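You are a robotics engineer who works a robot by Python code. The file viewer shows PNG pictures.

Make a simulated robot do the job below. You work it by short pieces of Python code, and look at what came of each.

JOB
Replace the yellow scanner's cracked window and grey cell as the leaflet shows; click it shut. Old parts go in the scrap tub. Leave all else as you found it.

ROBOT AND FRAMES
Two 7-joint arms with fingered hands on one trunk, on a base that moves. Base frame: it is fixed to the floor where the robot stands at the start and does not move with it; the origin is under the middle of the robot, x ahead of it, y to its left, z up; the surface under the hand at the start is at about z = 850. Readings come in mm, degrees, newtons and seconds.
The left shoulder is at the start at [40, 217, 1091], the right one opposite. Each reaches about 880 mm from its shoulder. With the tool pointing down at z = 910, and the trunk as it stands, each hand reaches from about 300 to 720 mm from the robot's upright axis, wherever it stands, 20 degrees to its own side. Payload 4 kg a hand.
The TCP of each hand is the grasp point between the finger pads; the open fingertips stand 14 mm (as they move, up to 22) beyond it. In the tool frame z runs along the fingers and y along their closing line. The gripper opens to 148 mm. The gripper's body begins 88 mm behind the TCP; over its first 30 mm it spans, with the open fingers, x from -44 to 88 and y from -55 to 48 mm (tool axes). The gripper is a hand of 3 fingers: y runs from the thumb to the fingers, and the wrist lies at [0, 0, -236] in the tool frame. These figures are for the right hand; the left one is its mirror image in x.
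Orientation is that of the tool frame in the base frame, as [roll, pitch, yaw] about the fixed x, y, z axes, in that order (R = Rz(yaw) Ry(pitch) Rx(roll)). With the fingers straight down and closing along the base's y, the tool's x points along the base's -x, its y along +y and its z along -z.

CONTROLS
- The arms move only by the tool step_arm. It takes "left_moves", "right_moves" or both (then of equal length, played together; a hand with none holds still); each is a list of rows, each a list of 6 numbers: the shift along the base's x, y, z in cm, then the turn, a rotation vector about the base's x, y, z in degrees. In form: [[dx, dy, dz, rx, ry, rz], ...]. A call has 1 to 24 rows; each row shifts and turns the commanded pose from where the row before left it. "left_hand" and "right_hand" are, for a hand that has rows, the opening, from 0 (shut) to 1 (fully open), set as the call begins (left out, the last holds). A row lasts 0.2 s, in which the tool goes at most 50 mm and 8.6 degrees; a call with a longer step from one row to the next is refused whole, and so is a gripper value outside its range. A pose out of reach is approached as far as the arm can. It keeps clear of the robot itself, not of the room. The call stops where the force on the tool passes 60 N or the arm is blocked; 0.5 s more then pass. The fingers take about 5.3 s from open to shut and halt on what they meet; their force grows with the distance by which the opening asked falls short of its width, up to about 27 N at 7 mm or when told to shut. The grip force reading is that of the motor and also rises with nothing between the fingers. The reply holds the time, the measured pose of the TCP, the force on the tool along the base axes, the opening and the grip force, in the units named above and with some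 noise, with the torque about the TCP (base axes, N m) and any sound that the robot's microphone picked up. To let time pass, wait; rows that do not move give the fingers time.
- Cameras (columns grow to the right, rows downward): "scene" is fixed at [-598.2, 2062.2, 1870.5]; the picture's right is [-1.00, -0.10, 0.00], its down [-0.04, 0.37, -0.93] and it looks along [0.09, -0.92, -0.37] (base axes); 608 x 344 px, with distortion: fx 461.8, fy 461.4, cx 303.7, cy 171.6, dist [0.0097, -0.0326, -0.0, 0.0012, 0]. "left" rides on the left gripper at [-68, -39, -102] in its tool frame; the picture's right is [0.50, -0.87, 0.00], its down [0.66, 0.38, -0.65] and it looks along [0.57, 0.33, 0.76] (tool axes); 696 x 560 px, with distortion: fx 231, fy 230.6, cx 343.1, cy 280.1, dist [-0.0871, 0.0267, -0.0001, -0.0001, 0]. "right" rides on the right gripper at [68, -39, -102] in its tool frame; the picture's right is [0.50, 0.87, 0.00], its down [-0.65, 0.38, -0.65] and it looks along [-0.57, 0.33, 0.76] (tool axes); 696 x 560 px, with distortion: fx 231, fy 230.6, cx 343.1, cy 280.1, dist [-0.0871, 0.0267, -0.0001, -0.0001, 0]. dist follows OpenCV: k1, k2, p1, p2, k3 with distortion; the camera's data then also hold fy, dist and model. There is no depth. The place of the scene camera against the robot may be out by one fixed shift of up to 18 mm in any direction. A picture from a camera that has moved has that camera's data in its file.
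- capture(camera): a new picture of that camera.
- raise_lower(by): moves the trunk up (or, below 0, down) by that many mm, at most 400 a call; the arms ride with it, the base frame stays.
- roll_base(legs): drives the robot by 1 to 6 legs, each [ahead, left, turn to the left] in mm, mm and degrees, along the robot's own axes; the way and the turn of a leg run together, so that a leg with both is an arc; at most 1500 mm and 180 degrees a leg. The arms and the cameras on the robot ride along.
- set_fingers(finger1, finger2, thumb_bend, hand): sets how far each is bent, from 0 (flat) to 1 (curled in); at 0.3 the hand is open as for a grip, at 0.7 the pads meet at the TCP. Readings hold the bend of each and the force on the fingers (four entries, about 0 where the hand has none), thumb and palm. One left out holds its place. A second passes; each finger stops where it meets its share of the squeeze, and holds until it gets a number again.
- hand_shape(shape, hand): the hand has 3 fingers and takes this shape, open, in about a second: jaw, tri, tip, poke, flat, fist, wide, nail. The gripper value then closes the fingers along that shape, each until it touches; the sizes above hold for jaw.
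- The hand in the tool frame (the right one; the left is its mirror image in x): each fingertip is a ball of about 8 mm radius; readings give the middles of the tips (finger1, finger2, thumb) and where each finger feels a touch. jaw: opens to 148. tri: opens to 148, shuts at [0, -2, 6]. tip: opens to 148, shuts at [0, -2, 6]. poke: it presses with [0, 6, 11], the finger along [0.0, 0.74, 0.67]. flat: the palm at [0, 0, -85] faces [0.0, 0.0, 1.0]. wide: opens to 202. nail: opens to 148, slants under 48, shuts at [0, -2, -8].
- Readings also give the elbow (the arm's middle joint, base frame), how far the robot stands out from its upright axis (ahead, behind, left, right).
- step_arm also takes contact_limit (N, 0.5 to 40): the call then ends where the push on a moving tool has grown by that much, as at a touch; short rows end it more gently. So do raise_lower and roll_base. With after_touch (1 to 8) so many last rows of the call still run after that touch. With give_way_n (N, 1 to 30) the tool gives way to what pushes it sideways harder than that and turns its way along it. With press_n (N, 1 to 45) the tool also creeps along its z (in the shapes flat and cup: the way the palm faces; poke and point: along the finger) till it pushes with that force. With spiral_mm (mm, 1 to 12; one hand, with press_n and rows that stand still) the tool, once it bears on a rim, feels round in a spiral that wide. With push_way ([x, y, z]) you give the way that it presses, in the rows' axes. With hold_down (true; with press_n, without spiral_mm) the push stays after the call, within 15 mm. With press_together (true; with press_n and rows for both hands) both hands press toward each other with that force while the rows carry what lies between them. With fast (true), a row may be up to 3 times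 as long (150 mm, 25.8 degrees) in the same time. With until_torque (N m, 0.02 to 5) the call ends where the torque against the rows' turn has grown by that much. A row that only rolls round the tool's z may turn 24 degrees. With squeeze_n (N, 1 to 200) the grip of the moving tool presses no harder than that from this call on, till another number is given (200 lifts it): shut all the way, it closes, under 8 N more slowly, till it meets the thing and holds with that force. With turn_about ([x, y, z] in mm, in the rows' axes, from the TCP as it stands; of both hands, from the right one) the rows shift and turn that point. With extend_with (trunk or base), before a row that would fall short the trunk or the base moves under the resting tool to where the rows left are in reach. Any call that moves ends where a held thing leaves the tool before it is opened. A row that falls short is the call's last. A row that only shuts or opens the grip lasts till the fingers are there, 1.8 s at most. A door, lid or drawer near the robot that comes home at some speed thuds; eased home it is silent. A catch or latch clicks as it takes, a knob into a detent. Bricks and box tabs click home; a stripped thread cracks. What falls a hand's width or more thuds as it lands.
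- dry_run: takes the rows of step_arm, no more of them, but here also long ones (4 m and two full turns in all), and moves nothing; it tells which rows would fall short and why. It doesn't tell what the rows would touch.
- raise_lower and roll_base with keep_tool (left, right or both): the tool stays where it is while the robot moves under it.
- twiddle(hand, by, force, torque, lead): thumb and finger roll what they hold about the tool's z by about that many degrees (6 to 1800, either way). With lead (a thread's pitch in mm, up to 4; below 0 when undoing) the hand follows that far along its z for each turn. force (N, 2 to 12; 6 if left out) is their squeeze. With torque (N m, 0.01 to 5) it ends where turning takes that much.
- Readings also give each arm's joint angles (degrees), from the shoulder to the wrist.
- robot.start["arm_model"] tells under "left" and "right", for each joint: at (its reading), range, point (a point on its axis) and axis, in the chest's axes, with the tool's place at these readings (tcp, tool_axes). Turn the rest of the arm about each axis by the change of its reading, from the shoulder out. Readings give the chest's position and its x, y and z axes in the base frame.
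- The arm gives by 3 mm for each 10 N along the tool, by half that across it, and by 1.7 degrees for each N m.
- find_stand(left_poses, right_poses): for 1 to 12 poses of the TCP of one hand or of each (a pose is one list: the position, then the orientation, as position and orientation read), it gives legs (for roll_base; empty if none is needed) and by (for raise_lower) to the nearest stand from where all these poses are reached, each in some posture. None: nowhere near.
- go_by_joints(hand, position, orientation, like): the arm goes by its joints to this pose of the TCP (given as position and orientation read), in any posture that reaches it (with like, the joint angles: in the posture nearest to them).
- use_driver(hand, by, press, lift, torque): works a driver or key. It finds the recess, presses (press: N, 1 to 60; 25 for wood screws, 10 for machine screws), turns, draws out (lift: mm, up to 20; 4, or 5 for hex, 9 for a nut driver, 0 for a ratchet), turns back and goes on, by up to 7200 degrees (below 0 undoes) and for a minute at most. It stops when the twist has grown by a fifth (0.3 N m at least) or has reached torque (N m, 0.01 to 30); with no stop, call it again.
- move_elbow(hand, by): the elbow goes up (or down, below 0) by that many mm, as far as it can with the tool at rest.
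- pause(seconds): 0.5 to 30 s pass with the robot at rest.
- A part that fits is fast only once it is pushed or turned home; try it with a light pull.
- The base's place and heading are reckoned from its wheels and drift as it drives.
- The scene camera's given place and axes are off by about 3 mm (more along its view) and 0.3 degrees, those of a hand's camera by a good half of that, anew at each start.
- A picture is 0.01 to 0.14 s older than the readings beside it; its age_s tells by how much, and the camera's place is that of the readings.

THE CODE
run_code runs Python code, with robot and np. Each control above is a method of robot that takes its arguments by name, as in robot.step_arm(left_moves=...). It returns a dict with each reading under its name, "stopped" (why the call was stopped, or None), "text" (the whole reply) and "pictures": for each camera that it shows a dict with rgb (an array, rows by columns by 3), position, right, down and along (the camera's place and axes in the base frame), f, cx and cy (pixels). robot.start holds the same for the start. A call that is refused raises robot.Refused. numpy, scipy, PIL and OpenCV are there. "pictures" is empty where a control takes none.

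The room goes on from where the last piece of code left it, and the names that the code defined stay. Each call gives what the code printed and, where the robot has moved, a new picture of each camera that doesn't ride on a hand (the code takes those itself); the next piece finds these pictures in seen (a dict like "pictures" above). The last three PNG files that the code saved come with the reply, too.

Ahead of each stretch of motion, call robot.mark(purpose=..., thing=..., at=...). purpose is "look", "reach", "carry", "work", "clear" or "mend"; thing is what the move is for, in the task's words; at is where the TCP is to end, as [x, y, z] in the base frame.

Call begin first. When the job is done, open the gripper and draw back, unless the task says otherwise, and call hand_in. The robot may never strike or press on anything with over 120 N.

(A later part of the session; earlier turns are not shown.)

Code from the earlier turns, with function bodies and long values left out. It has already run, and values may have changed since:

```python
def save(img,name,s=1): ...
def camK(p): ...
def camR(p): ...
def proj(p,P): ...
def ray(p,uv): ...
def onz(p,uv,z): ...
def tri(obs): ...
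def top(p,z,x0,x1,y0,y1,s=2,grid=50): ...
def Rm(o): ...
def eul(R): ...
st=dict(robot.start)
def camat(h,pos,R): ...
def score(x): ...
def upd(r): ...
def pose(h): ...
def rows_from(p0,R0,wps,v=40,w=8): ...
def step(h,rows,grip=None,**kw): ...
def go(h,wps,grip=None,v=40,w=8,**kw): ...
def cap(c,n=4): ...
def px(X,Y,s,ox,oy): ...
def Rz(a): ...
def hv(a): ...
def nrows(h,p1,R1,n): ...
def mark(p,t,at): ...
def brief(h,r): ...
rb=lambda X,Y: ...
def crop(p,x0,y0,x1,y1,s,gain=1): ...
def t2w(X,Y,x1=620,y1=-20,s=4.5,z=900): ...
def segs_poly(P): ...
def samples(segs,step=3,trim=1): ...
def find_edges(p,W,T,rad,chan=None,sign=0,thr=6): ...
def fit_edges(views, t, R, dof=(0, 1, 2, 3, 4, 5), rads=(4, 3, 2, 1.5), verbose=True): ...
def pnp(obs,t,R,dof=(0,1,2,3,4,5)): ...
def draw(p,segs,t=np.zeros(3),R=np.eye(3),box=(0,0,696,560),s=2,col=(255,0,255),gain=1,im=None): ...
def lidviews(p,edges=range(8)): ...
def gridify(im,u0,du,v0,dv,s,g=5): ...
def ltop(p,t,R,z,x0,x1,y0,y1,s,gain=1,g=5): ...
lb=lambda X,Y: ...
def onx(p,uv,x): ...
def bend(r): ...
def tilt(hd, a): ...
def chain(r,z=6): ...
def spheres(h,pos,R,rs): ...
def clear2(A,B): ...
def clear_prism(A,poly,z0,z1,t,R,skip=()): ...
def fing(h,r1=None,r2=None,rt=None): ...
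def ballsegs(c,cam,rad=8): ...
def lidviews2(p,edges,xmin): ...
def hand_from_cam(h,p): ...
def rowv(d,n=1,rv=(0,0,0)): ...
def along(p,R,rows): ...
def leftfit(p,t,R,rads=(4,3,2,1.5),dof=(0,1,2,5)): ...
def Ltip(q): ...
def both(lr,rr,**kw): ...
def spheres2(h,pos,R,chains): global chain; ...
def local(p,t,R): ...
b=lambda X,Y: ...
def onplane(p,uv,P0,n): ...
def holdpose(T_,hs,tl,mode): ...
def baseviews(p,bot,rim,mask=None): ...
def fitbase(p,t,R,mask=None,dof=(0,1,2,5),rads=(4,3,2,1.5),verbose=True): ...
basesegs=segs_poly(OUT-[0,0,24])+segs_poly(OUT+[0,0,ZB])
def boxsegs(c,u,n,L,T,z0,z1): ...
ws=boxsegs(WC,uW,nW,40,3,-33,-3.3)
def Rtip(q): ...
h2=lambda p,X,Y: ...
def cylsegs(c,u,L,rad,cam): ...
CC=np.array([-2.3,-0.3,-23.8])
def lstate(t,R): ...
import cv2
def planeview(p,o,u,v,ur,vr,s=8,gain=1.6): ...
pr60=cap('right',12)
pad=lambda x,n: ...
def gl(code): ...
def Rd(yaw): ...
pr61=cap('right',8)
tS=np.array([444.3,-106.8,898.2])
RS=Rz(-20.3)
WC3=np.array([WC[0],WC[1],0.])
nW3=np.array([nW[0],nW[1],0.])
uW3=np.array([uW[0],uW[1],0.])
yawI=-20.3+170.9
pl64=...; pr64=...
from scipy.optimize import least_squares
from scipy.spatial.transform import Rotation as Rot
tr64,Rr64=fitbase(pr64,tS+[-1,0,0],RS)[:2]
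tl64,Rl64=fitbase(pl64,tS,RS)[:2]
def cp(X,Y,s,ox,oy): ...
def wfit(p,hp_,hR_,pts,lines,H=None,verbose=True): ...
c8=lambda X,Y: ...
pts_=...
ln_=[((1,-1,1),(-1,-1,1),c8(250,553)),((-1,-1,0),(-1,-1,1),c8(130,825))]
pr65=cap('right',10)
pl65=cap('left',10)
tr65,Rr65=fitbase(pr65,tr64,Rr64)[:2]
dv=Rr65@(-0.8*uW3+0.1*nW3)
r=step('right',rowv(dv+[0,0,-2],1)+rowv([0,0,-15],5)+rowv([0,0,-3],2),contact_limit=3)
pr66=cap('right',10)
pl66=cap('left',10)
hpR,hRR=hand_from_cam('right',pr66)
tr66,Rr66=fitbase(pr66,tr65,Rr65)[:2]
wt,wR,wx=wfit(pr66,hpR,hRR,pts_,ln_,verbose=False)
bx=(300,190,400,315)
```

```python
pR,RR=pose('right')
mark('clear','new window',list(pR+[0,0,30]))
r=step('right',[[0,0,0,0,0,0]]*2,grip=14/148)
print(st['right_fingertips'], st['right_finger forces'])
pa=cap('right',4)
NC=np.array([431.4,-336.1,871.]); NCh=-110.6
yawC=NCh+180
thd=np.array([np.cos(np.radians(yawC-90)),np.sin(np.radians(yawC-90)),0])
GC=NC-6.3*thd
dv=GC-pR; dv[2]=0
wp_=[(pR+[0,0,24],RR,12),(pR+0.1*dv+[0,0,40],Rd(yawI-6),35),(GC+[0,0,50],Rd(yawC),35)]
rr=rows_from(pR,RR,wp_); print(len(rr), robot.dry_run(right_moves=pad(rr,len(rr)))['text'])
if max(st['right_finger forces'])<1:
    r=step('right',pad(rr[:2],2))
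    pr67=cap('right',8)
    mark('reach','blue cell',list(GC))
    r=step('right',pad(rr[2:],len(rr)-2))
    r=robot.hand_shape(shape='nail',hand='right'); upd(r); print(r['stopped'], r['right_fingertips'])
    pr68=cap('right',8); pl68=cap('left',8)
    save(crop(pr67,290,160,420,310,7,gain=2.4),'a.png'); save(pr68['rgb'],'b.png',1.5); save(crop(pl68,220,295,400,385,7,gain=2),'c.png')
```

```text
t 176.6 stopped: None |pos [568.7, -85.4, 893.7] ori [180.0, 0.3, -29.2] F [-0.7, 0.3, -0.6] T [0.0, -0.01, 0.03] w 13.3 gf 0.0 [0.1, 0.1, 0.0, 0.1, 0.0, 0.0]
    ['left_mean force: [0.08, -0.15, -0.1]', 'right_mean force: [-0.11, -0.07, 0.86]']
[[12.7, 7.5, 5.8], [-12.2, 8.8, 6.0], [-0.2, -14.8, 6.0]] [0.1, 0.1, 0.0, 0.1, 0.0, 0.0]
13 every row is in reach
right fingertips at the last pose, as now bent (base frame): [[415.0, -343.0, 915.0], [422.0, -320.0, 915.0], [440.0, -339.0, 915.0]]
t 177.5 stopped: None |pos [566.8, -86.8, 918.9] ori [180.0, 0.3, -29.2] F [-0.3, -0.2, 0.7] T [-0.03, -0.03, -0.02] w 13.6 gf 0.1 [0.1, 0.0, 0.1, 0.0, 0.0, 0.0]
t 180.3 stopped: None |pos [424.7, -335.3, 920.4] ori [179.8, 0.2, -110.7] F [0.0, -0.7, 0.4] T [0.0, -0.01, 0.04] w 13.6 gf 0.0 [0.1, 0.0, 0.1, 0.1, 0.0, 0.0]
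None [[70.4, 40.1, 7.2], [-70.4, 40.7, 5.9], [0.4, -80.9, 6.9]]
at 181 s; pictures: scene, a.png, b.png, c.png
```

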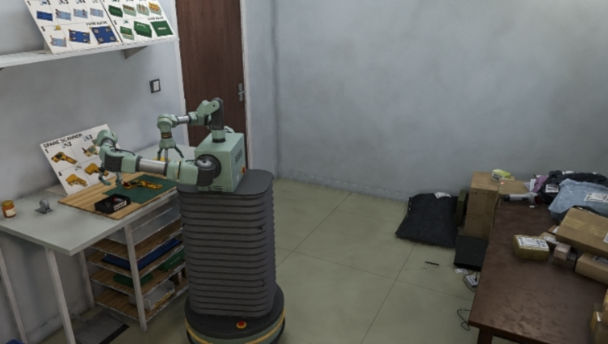

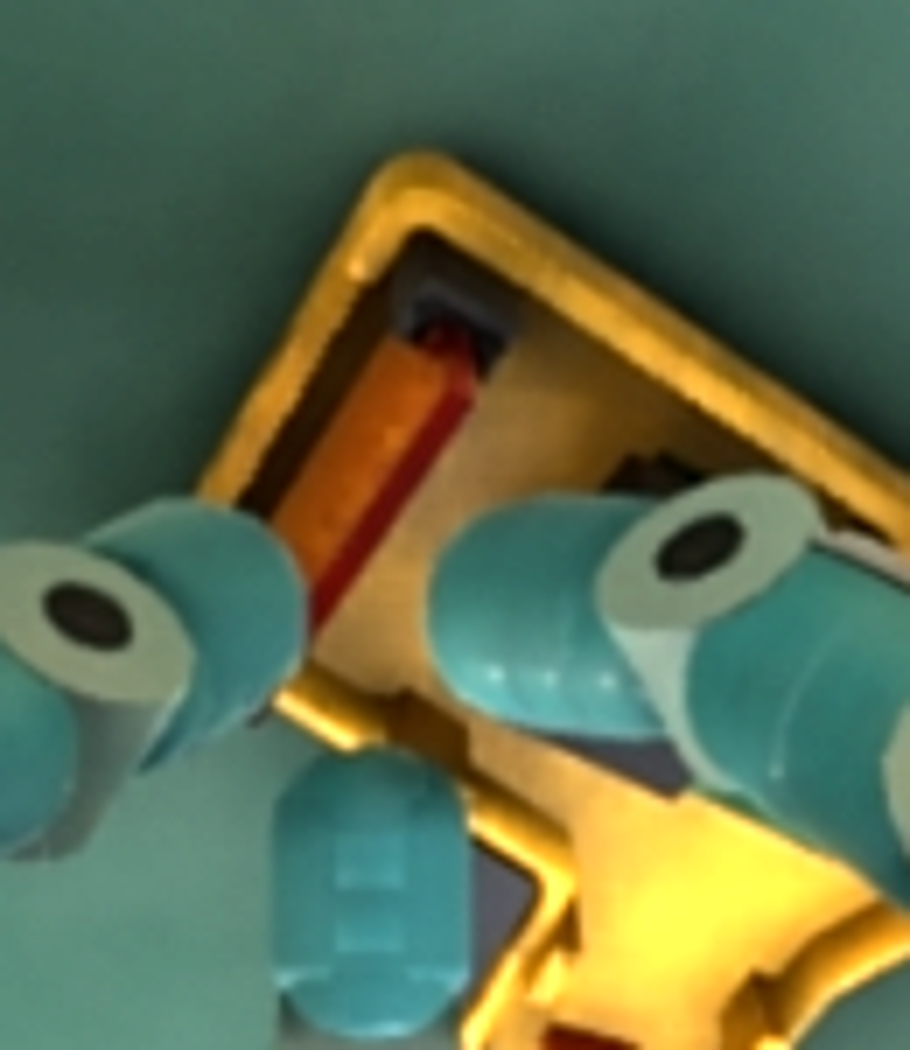

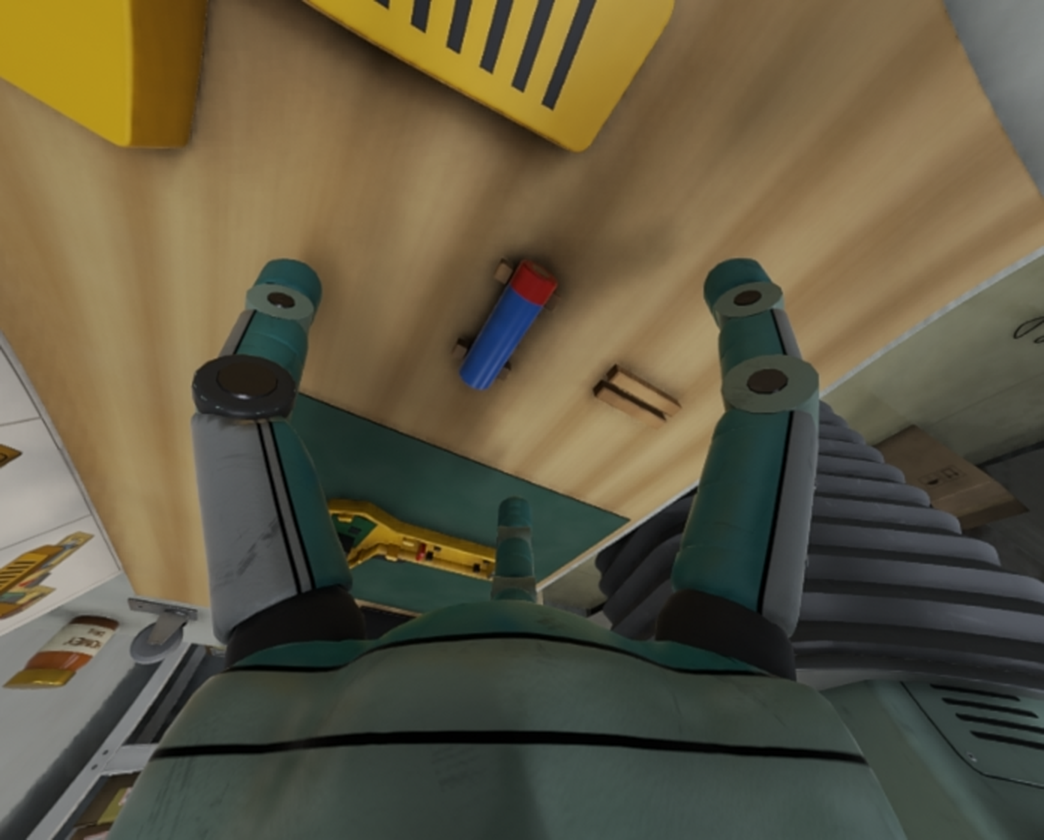

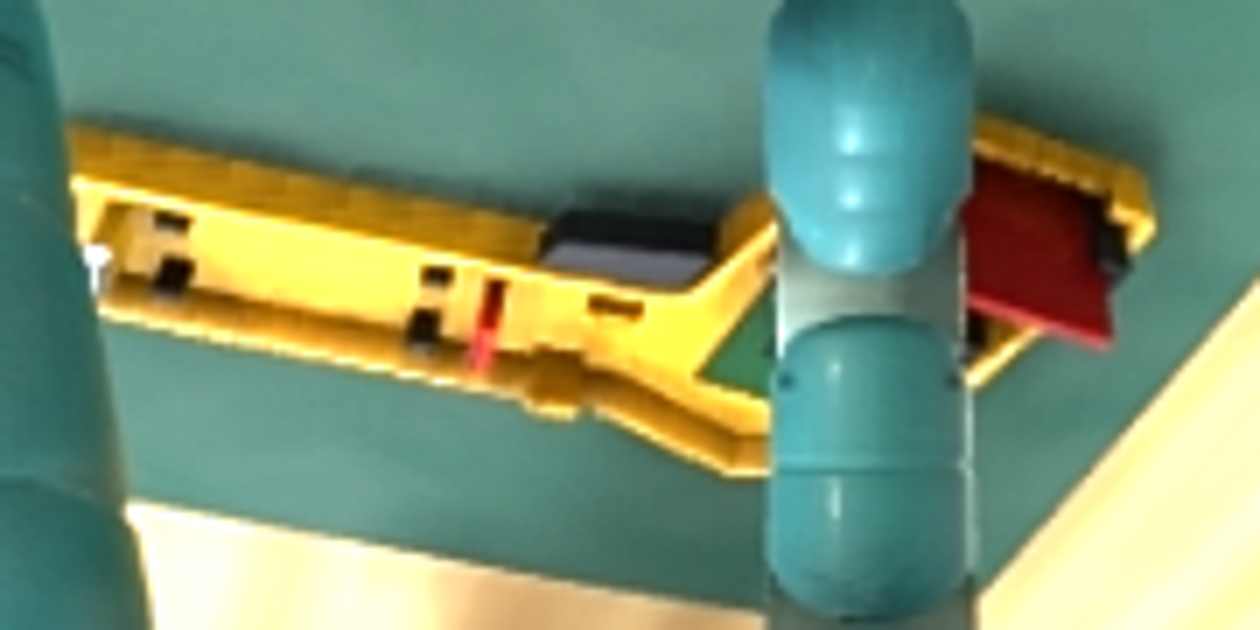

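```python
from scipy.spatial import ConvexHull
from scipy.ndimage import map_coordinates
def cylpts(c,hd,L=65,rad=9,pitch=0):
    u=np.array([np.cos(np.radians(hd))*np.cos(np.radians(pitch)),np.sin(np.radians(hd))*np.cos(np.radians(pitch)),np.sin(np.radians(pitch))]); v=np.cross([0,0,1.],u); v/=np.linalg.norm(v); w=np.cross(u,v)
    th=np.linspace(0,2*np.pi,48,endpoint=False)
    ring=rad*(np.cos(th)[:,None]*v+np.sin(th)[:,None]*w)
    return np.vstack([c+u*L/2+ring,c-u*L/2+ring])
def hulld(p,P,Q):
    q=proj(p,P); H=ConvexHull(q); return (Q@H.equations[:,:2].T+H.equations[:,2]).max(1)
def cellcontour(p,c,hd):
    q=proj(p,cylpts(c,hd)); x0,y0=(q.min(0)-12).astype(int); x1,y1=(q.max(0)+12).astype(int); x0=max(x0,0); y0=max(y0,0)
    S=6; I=cv2.resize(p['rgb'][y0:y1,x0:x1].astype(np.float32),None,fx=S,fy=S,interpolation=cv2.INTER_CUBIC)+2
    R_,G,B=I[...,0],I[...,1],I[...,2]
    m=((B>R_*1.05)|(R_>G*2.0)).astype(np.uint8)
    m=cv2.morphologyEx(m,cv2.MORPH_CLOSE,np.ones((13,13),np.uint8))
    cs,_=cv2.findContours(m,cv2.RETR_EXTERNAL,cv2.CHAIN_APPROX_NONE); cc=max(cs,key=cv2.contourArea)[::6,0,:]
    return (cc+0.5)/S-0.5+[x0,y0]
vs_=[(p,cellcontour(p,NC,NCh)) for p in (pr60,pr61,pr68)]
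def fitcell(vs,x0,free=5):
    f=lambda x: np.concatenate([hulld(p,cylpts(x[:3],x[3],*(list(x[4:])+[65,9][len(x)-4:])),Q) for p,Q in vs])
    s=least_squares(f,x0,loss='soft_l1',f_scale=0.4); print(np.round(s.x,2),'med',np.median(abs(s.fun)).round(2)); return s.x
xc=fitcell(vs_,list(NC)+[NCh,65,9])
for v_ in vs_: fitcell([v_],list(xc[:4]))
def drawpts(p,P,box,s,gain=1.5,hull=True):
    im=np.ascontiguousarray(crop(p,*box,s,gain=gain)); q=proj(p,P)
    if hull: q=q[ConvexHull(q).vertices]
    q=((q-[box[0],box[1]]+0.5)*s-0.5).astype(np.int32); cv2.polylines(im,[q],True,(0,255,255),1); return im
save(drawpts(pr68,cylpts(xc[:3],*xc[3:]),(295,165,385,270),9),'a.png')
save(drawpts(pr61,cylpts(xc[:3],*xc[3:]),(350,10,490,155),7),'b.png')
print(hand_from_cam('right',pr68)[0])
for q in [((603,45),(503,271)),((700,135),(503,271))]: pass
print(tri([(pr61,np.array([701,136])/1.5),(pr68,np.array([503,272])/1.5),(pr60,np.array([606,124])/1.5)]))
```

```text
[ 430.97 -336.27  868.64 -111.12   63.72    9.36] med 0.44
[ 431.26 -335.9   871.62 -111.21] med 0.62
[ 430.9  -336.86  868.35 -111.3 ] med 0.56
[ 431.55 -335.61  868.37 -111.09] med 0.75
[ 426.27 -335.46  919.39]
(array([ 435.08, -363.01,  867.78]), [array([-0.8,  0.2]), array([0.3, 0.6]), array([ 0.4, -1.4])])
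at 181 s; pictures: a.png, b.png
```

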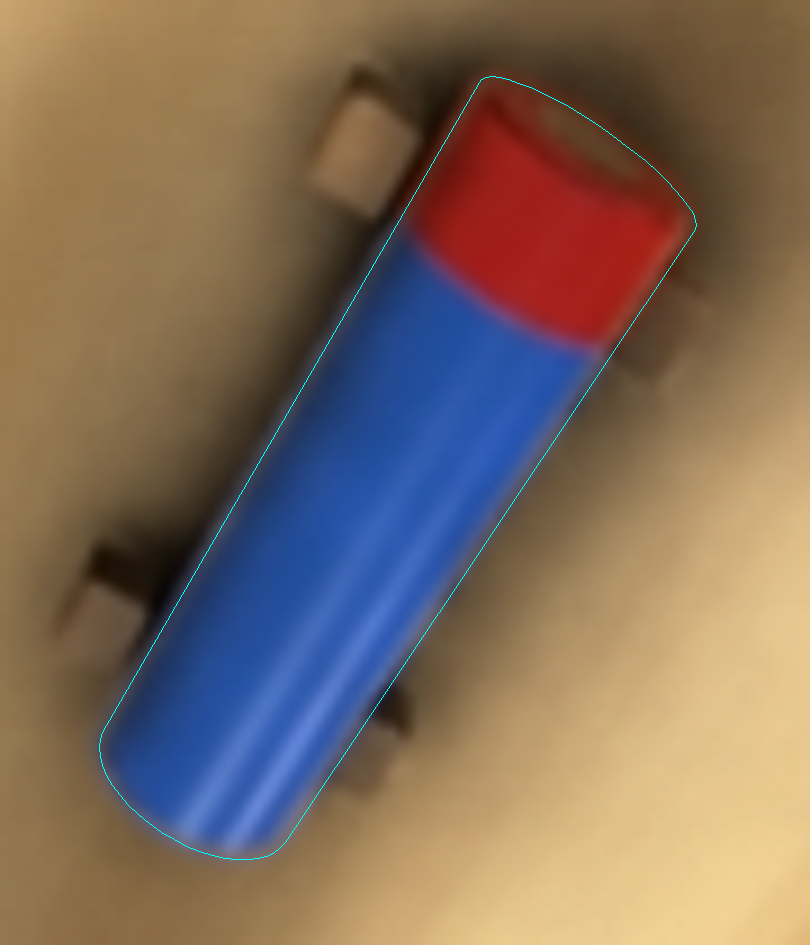

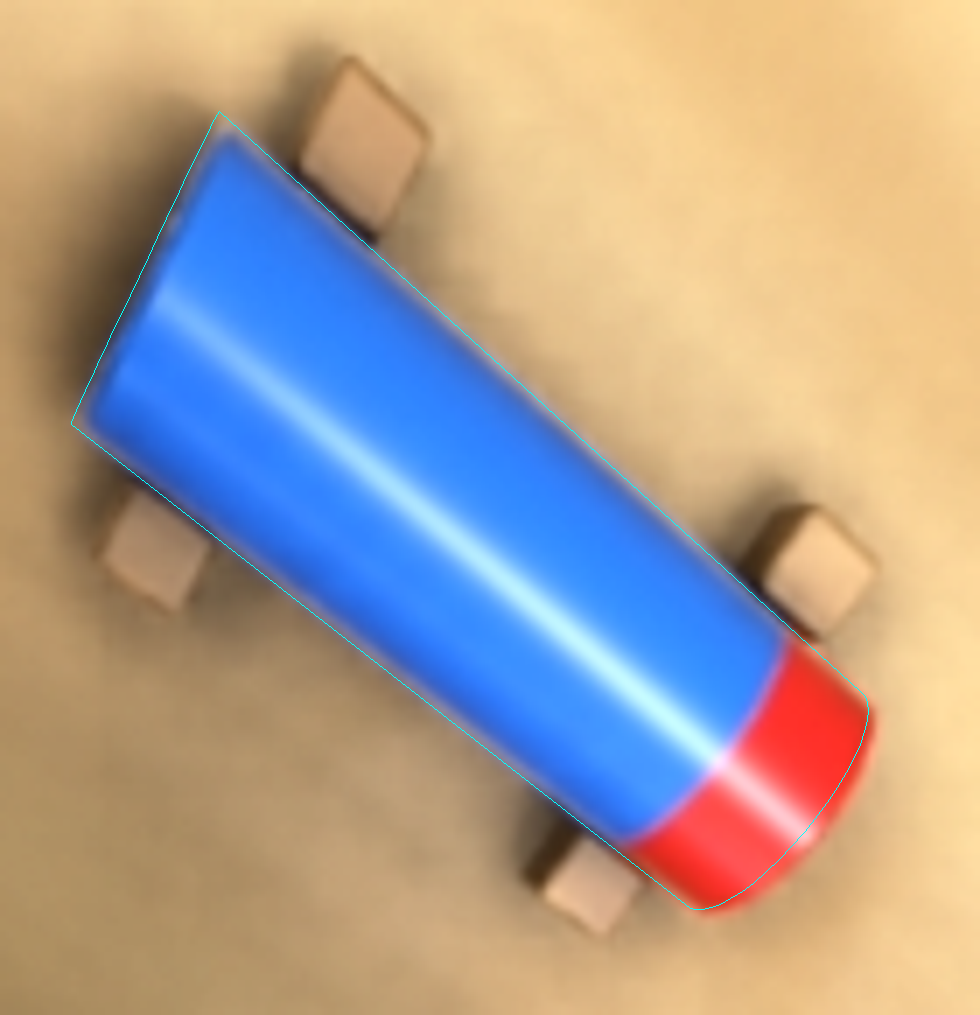

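```python
rd_=np.array([np.cos(np.radians(-111)),np.sin(np.radians(-111)),0])
dv=-1.0*thd-0.9*rd_
r=step('right',rowv(dv+[0,0,-29],9,(0,0,-0.4)),grip=34/148)
print(st['right_fingertips'])
if st['right_grip_width']<42:
    r=step('right',rowv([0,0,-15],3)+rowv([0,0,-6],3),contact_limit=2)
    print(st['right_fingertips'], st['right_finger forces'])
pr69=cap('right',8)
save(drawpts(pr69,cylpts(np.array([431.2,-336.2,870.5]),-111.1),(270,170,420,330),6),'a.png')
```

```text
t 184.3 stopped: None |pos [423.8, -333.1, 891.3] ori [179.8, -0.2, -110.9] F [0.7, 0.3, -0.6] T [-0.02, 0.01, 0.01] w 34.5 gf 0.1 [0.0, 0.0, 0.0, 0.1, 0.0, 0.1]
[[21.8, 12.3, -8.5], [-21.5, 12.8, -7.4], [0.0, -25.3, -7.8]]
t 186.0 stopped: None |pos [424.7, -332.4, 871.1] ori [179.8, -0.2, -110.9] F [0.1, 0.2, 0.2] T [0.0, 0.0, 0.02] w 34.5 gf 0.0 [0.1, 0.0, 0.0, 0.1, 0.0, 0.1]
[[21.8, 12.3, -8.5], [-21.7, 13.2, -7.5], [0.0, -25.3, -7.8]] [0.1, 0.0, 0.0, 0.1, 0.0, 0.1]
at 186 s; pictures: scene, a.png
```

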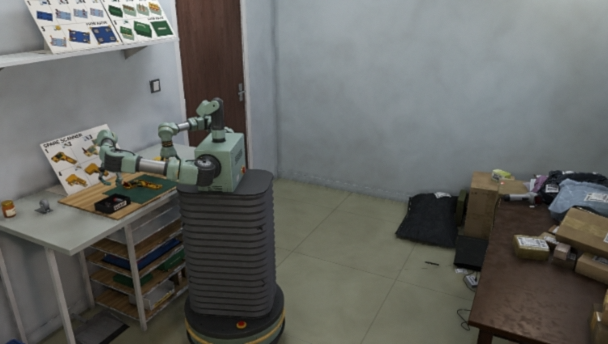

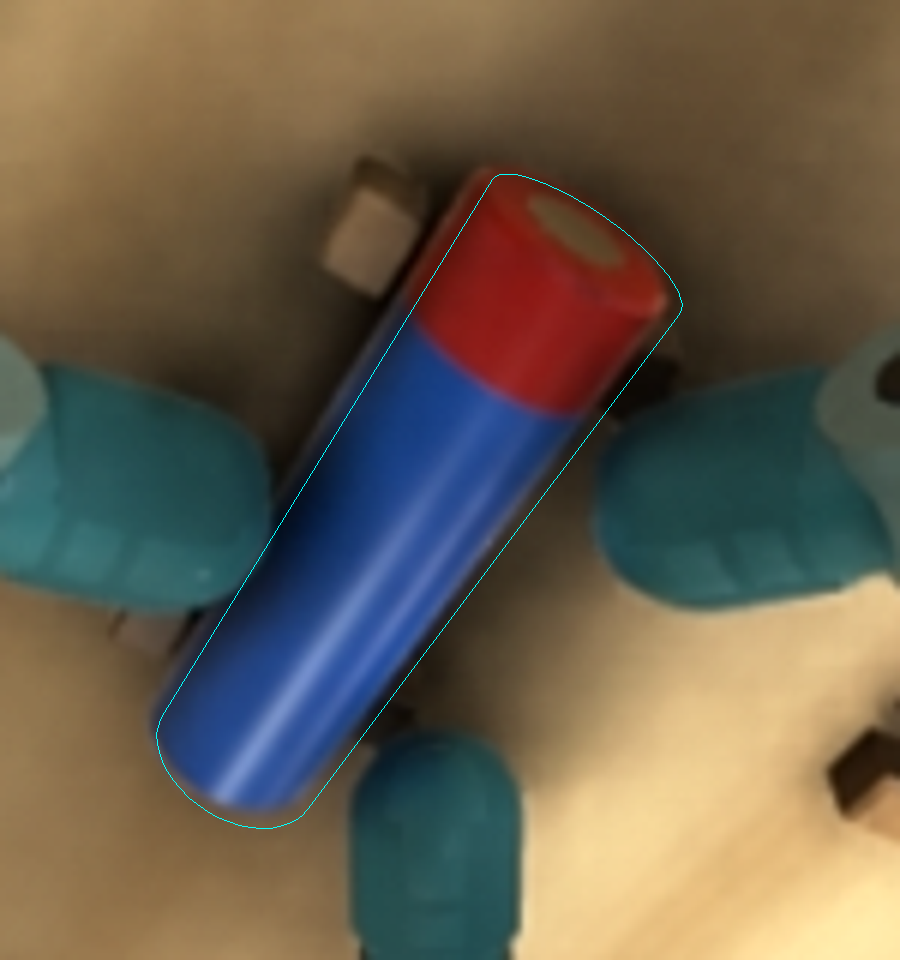

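```python
hpR,hRR=hand_from_cam('right',pr69)
c6=lambda X,Y: cp(X,Y,6,270,170)
Q=np.array([c6(*q) for q in [(468,180),(440,225),(405,285),(365,350),(320,425),(290,478),(185,645),(153,705),(160,750),(195,790),(250,810),(295,793),(340,735),(400,657),(460,578),(520,500),(580,420),(630,355),(668,303),(655,255),(610,210),(560,180),(505,163)]])
x69=fitcell([(pr69,Q)],[431.2,-336.2,870.5,-111.1])
print(hRR.T@(x69[:3]-hpR), hpR)
```

```text
[ 432.15 -336.91  868.9  -111.42] med 0.3
[ 1.55 -6.76  0.99] [ 426.39 -333.04  869.89]
at 186 s; pictures: none, as the robot has not moved
```

```python
r=step('right',rowv(1.0*rd_+[0,0,-1.8],1)+[[0,0,0,0,0,0]]*6,grip=0,squeeze_n=6)
print(st['right_fingertips'], st['right_finger forces'])
pa=cap('right',4)
save(crop(pa,270,170,420,330,6,gain=1.5),'a.png')
```

```text
t 187.9 stopped: None |pos [423.6, -333.1, 868.9] ori [179.8, -0.2, -110.9] F [-0.4, 0.8, -0.6] T [-0.02, -0.03, -0.01] w 12.2 gf 5.8 [5.3, 5.6, 0.1, 0.0, 7.6, 0.0]
    ['left_mean force: [-0.37, 0.05, 0.18]', 'right_mean force: [-0.24, 0.22, 0.4]', 'right_touch: [[4.4, 2.0, -2.2], [-4.1, 1.1, -1.4], [0.3, -18.5, -6.2]]']
[[7.6, 6.0, -7.0], [-7.4, 5.4, -7.3], [-0.2, -22.6, -7.8]] [5.3, 5.6, 0.1, 0.0, 7.6, 0.0]
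at 188 s; pictures: scene, a.png
```

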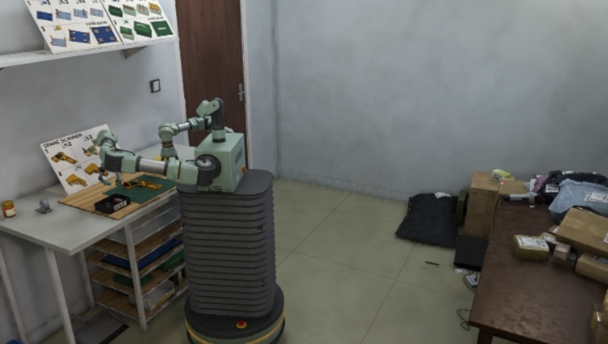

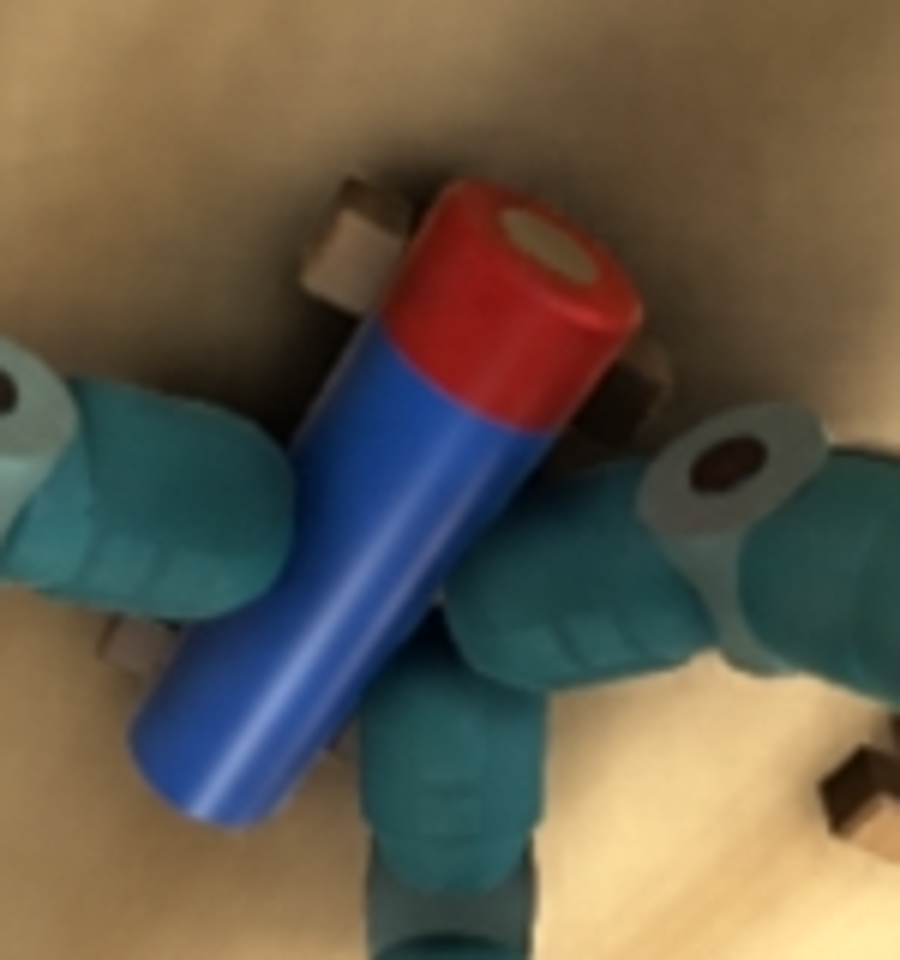

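```python
tSr=np.array([442.8,-105.0,897.9]); RSr=Rz(-20.25)
yawP=-20.25+180
CC3=np.array(CC,float)
PC=tSr+RSr@CC3-Rd(yawP)@np.array([1,-8.6,-4.])
pR,RR=pose('right'); dv=PC-pR; dv[2]=0
wp_=[(pR+[0,0,14],RR,7),(pR+0.1*dv+[0,0,36],Rd(yawC+8),20),(PC-0.1*dv+[0,0,36],Rd(yawP-8),35),(PC+[0,0,23],Rd(yawP),16)]
rr=rows_from(pR,RR,wp_); print(len(rr), robot.dry_run(right_moves=pad(rr,len(rr)))['text'])
mark('carry','blue cell',list(PC))
r=step('right',pad(rr,len(rr)))
print(st['right_fingertips'])
pr71=cap('right',10); pl71=cap('left',10)
save(pr71['rgb'],'a.png',1.5); save(crop(pr71,270,150,420,330,6,gain=1.8),'b.png'); save(crop(pl71,220,295,400,385,7,gain=2),'c.png')
```

```text
16 every row is in reach
right fingertips at the last pose, as now bent (base frame): [[442.0, -121.0, 900.0], [428.0, -116.0, 900.0], [445.0, -91.0, 901.0]]
t 192.0 stopped: None |pos [436.9, -112.6, 893.4] ori [-179.9, -0.2, -20.5] F [1.0, -0.2, -1.0] T [0.01, -0.01, 0.0] w 12.1 gf 6.2 [5.7, 6.3, 0.0, 0.0, 7.7, 0.1]
    ['right_touch: [[3.1, 1.7, -1.6], [-3.5, 2.4, -2.8], [0.4, -17.0, -6.1]]']
[[7.6, 6.0, -7.0], [-7.4, 5.4, -7.3], [-0.2, -22.6, -7.8]]
at 192 s; pictures: scene, a.png, b.png, c.png
```

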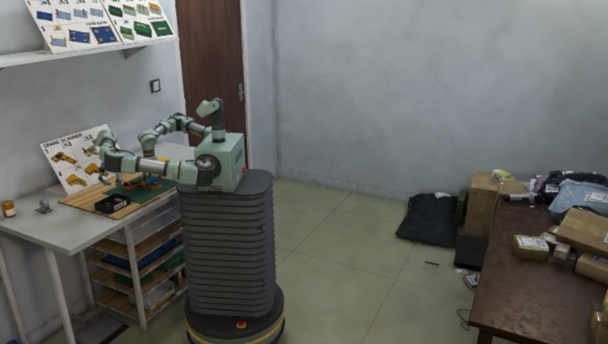

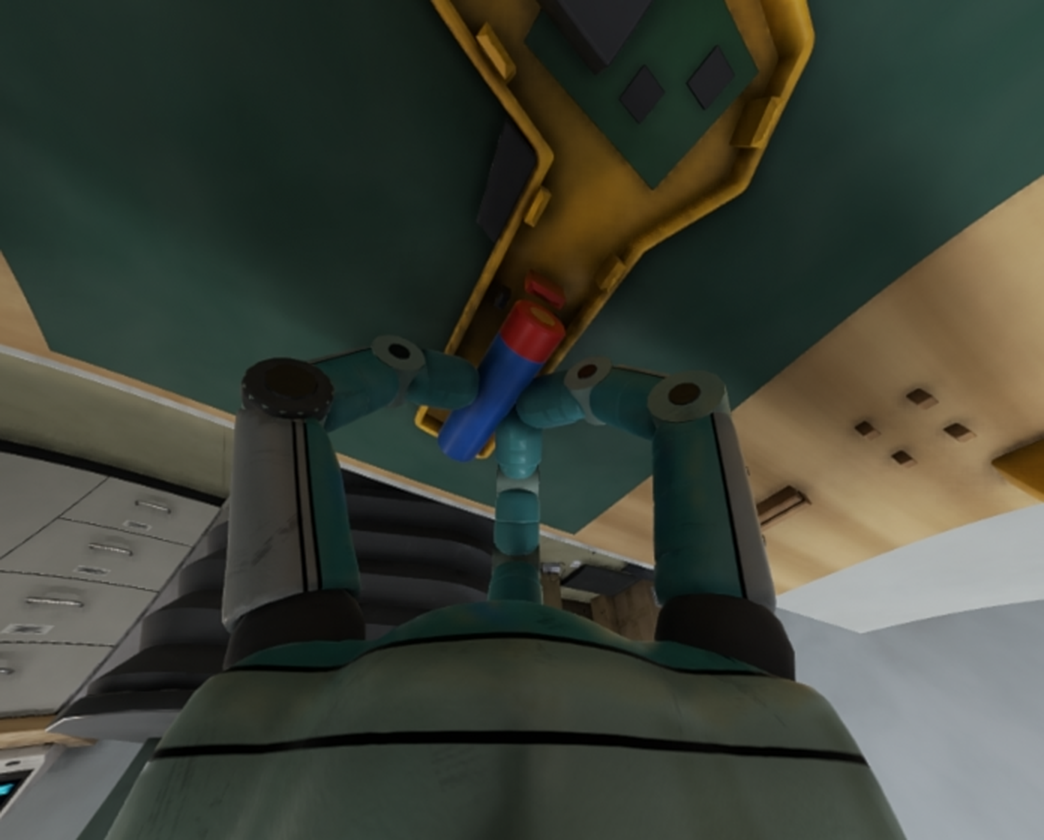

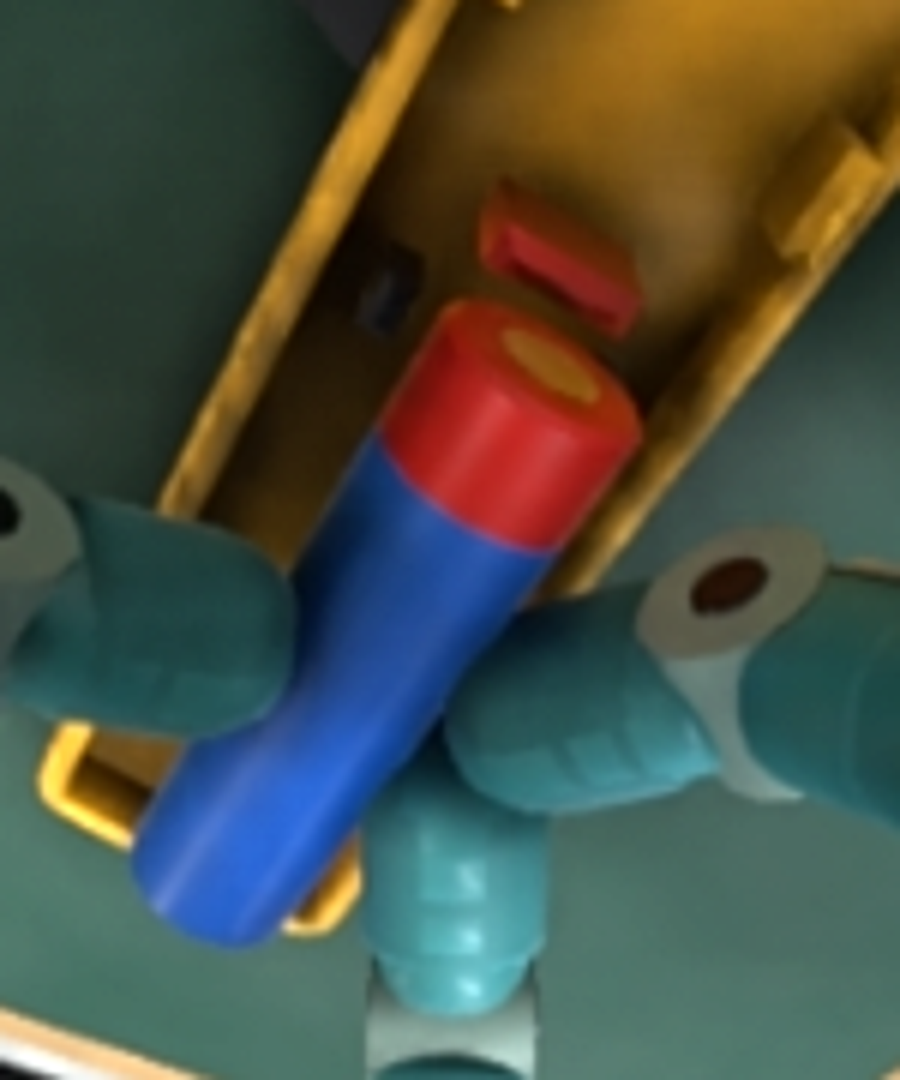

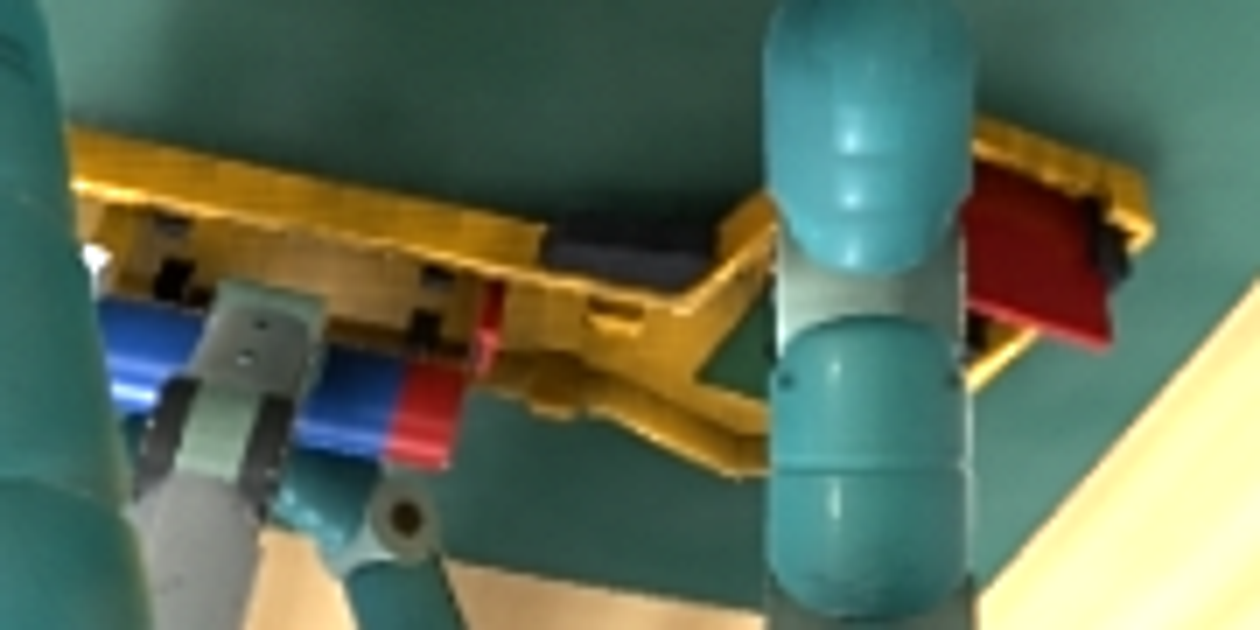

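```python
hpR,hRR=hand_from_cam('right',pr71)
tr71,Rr71=fitbase(pr71,tSr,RSr)[:2]
tl71,Rl71=fitbase(pl71,tl64,Rl64)[:2]
c6=lambda X,Y: cp(X,Y,6,270,150)
Q71=np.array([c6(*q) for q in [(445,312),(415,362),(385,412),(345,480),(310,540),(292,572),(185,752),(160,795),(135,845),(140,890),(175,925),(225,946),(270,937),(310,887),(350,835),(400,765),(435,718),(520,608),(560,553),(600,500),(640,437),(630,395),(590,352),(540,318),(485,299)]])
def fitcell2(p,Q,x0,L=64.5,rad=9.1):
    f=lambda x: np.concatenate([hulld(p,cylpts(x[:3],x[3],L,rad,x[4]),Q),[x[4]/5]])
    s=least_squares(f,x0,loss='soft_l1',f_scale=0.4); print(np.round(s.x,2),'med',np.median(abs(s.fun)).round(2)); return s.x
x71=fitcell2(pr71,Q71,list(hpR+hRR@np.array([1,-8.6,-4.]))+[-20.3,0])
CH=hRR.T@(x71[:3]-hpR)
print('in hand',CH,'in shell',Rr71.T@(x71[:3]-tr71),'dyaw',x71[3]-eul(Rr71)[2], 'CC',CC3)
save(planeview(pl71,tl71,Rl71[:,0],-Rl71[:,2],(-45,55),(-20,45),12,2),'a.png')
save(planeview(pr71,tr71+[0,0,-19],Rr71[:,0],-Rr71[:,1],(-65,75),(-40,40),9,2.2),'b.png')
save(draw(pr71,basesegs,tr71,Rr71,box=(260,0,560,320),s=3,gain=2.2),'c.png')
```

```text
fit [ 441.26 -105.52  898.37] [  0.     0.   -19.86] n 120 med 0.28
fit [ 443.2  -105.18  898.24] [  0.     0.   -20.16] n 154 med 0.18
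[ 440.75 -103.98  893.54  -20.29    0.96] med 0.2
in hand [-0.01 -8.18 -0.9 ] in shell [-1.    1.28 -4.83] dyaw -0.4347392620243369 CC [ -2.3  -0.3 -23.8]
at 192 s; pictures: a.png, b.png, c.png
```

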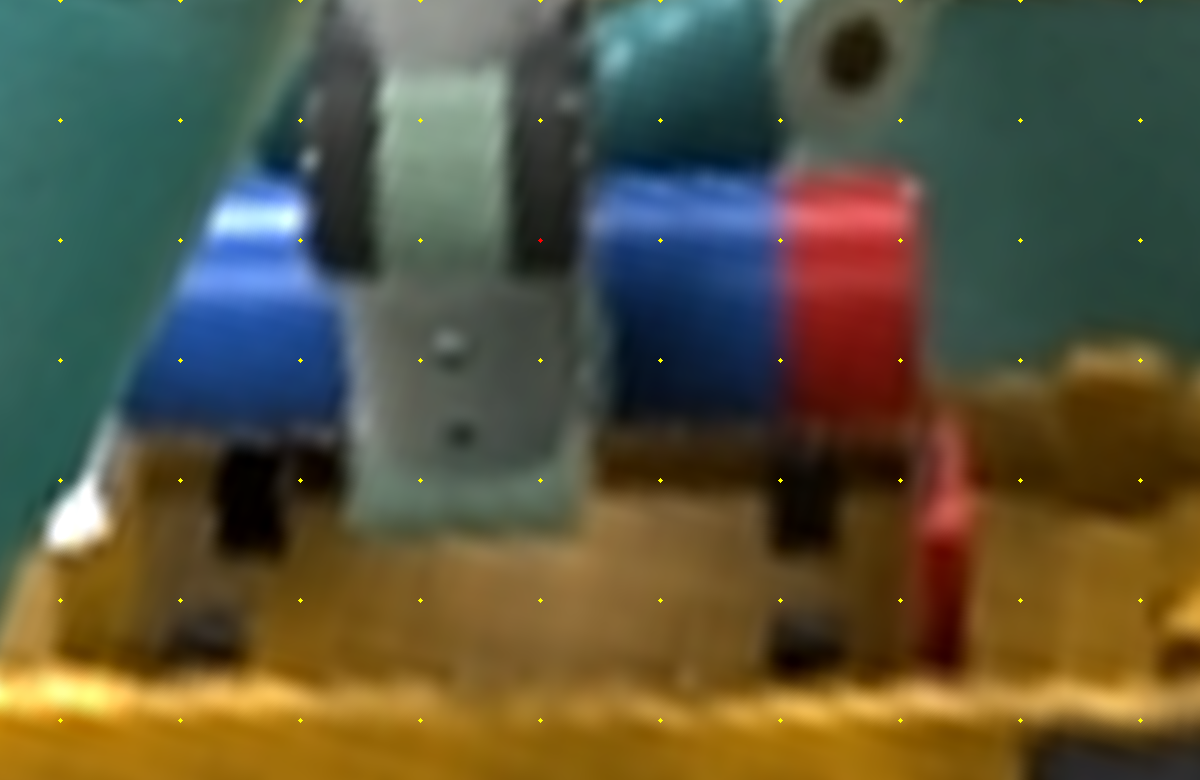

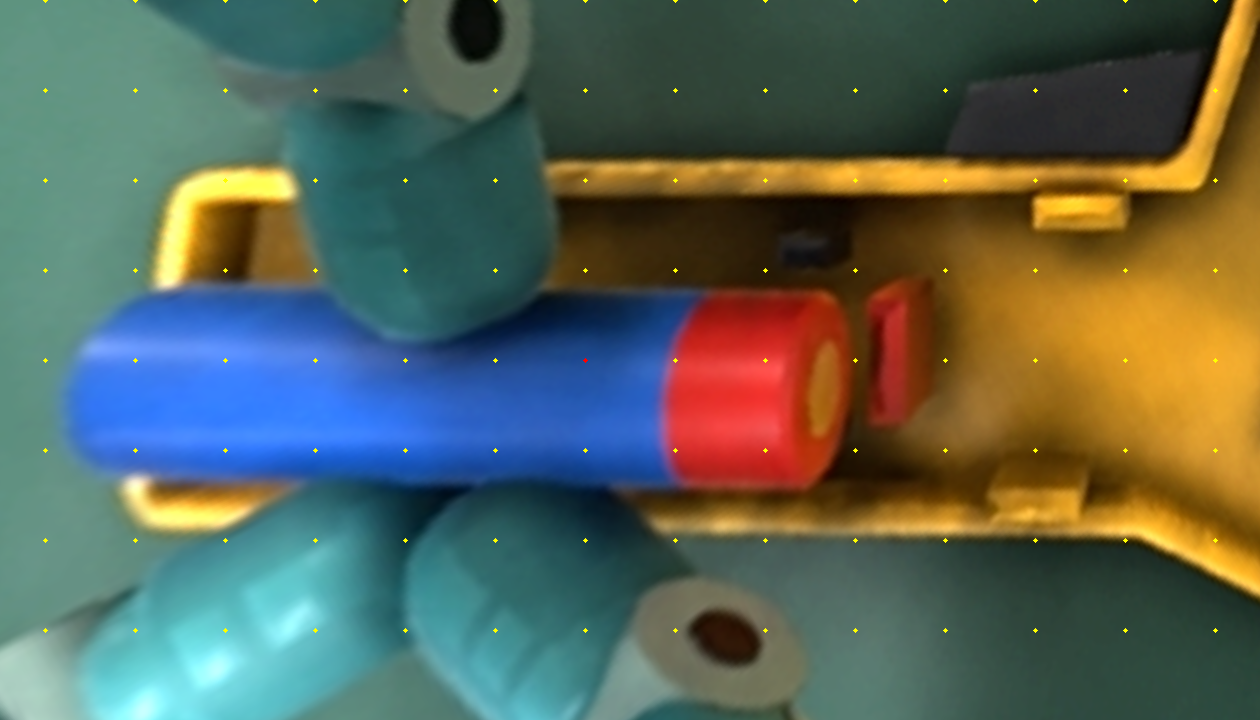

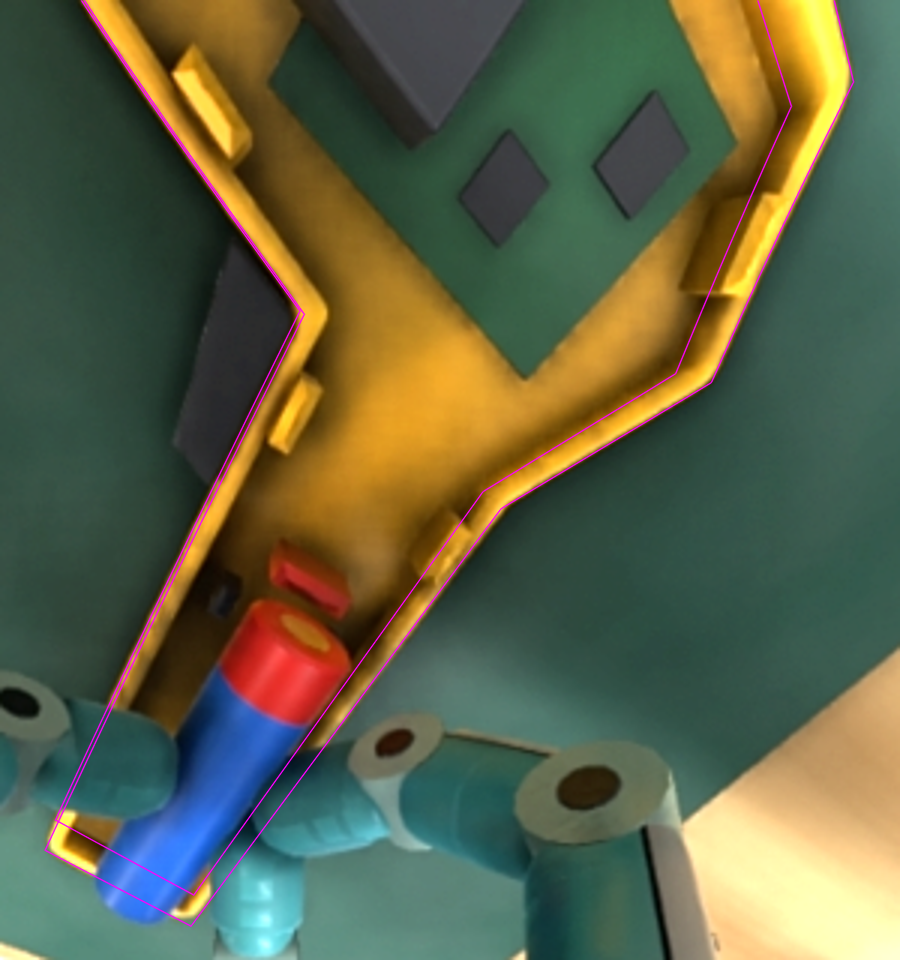

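```python
dv=Rr71@np.array([-1.1,-1.3,0])
r=step('right',rowv(dv+[0,0,-3],1)+rowv([0,0,-13],4)+rowv([0,0,-4.5],3),contact_limit=3)
print(st['right_fingertips'], r.get('heard'))
pr72=cap('right',10); pl72=cap('left',10)
hpR,hRR=hand_from_cam('right',pr72)
tr72,Rr72=fitbase(pr72,tr71,Rr71)[:2]
print('cell in shell',Rr72.T@(hpR+hRR@CH-tr72))
save(planeview(pl72,tl71,Rl71[:,0],-Rl71[:,2],(-45,55),(-20,45),12,2),'a.png')
save(drawpts(pr72,cylpts(tr72+Rr72@CC3,eul(Rr72)[2]),(270,150,420,330),6,gain=1.8),'b.png')
```

```text
t 194.2 stopped: stopped in row 8 (right hand): the force on the tool changed by as much as was asked; the commanded pose now lies on the row's line, as far along as the tool got |pos [436.8, -113.3, 874.8] ori [180.0, -0.2, -20.5] F [-1.0, -0.1, 0.6] T [-0.03, -0.01, 0.02] w 12.6 gf 6.1 [6.6, 9.1, 0.0, 0.0, 8.2, 0.1]
    ['right_touch: [[3.2, 4.0, -1.9], [-2.4, 2.9, -2.5], [0.1, -16.8, -5.8]]', "stopped in row 8 (right hand): the force on the tool changed by as much as was asked; the commanded pose now lies on the row's line, as far along as the tool got"]
[[7.2, 5.3, -8.4], [-6.9, 5.6, -7.8], [-0.2, -22.6, -7.8]] None
fit [ 442.34 -106.96  898.22] [  0.     0.   -19.96] n 119 med 0.33
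cell in shell [ -2.1   -0.16 -22.45]
at 194 s; pictures: scene, a.png, b.png
```

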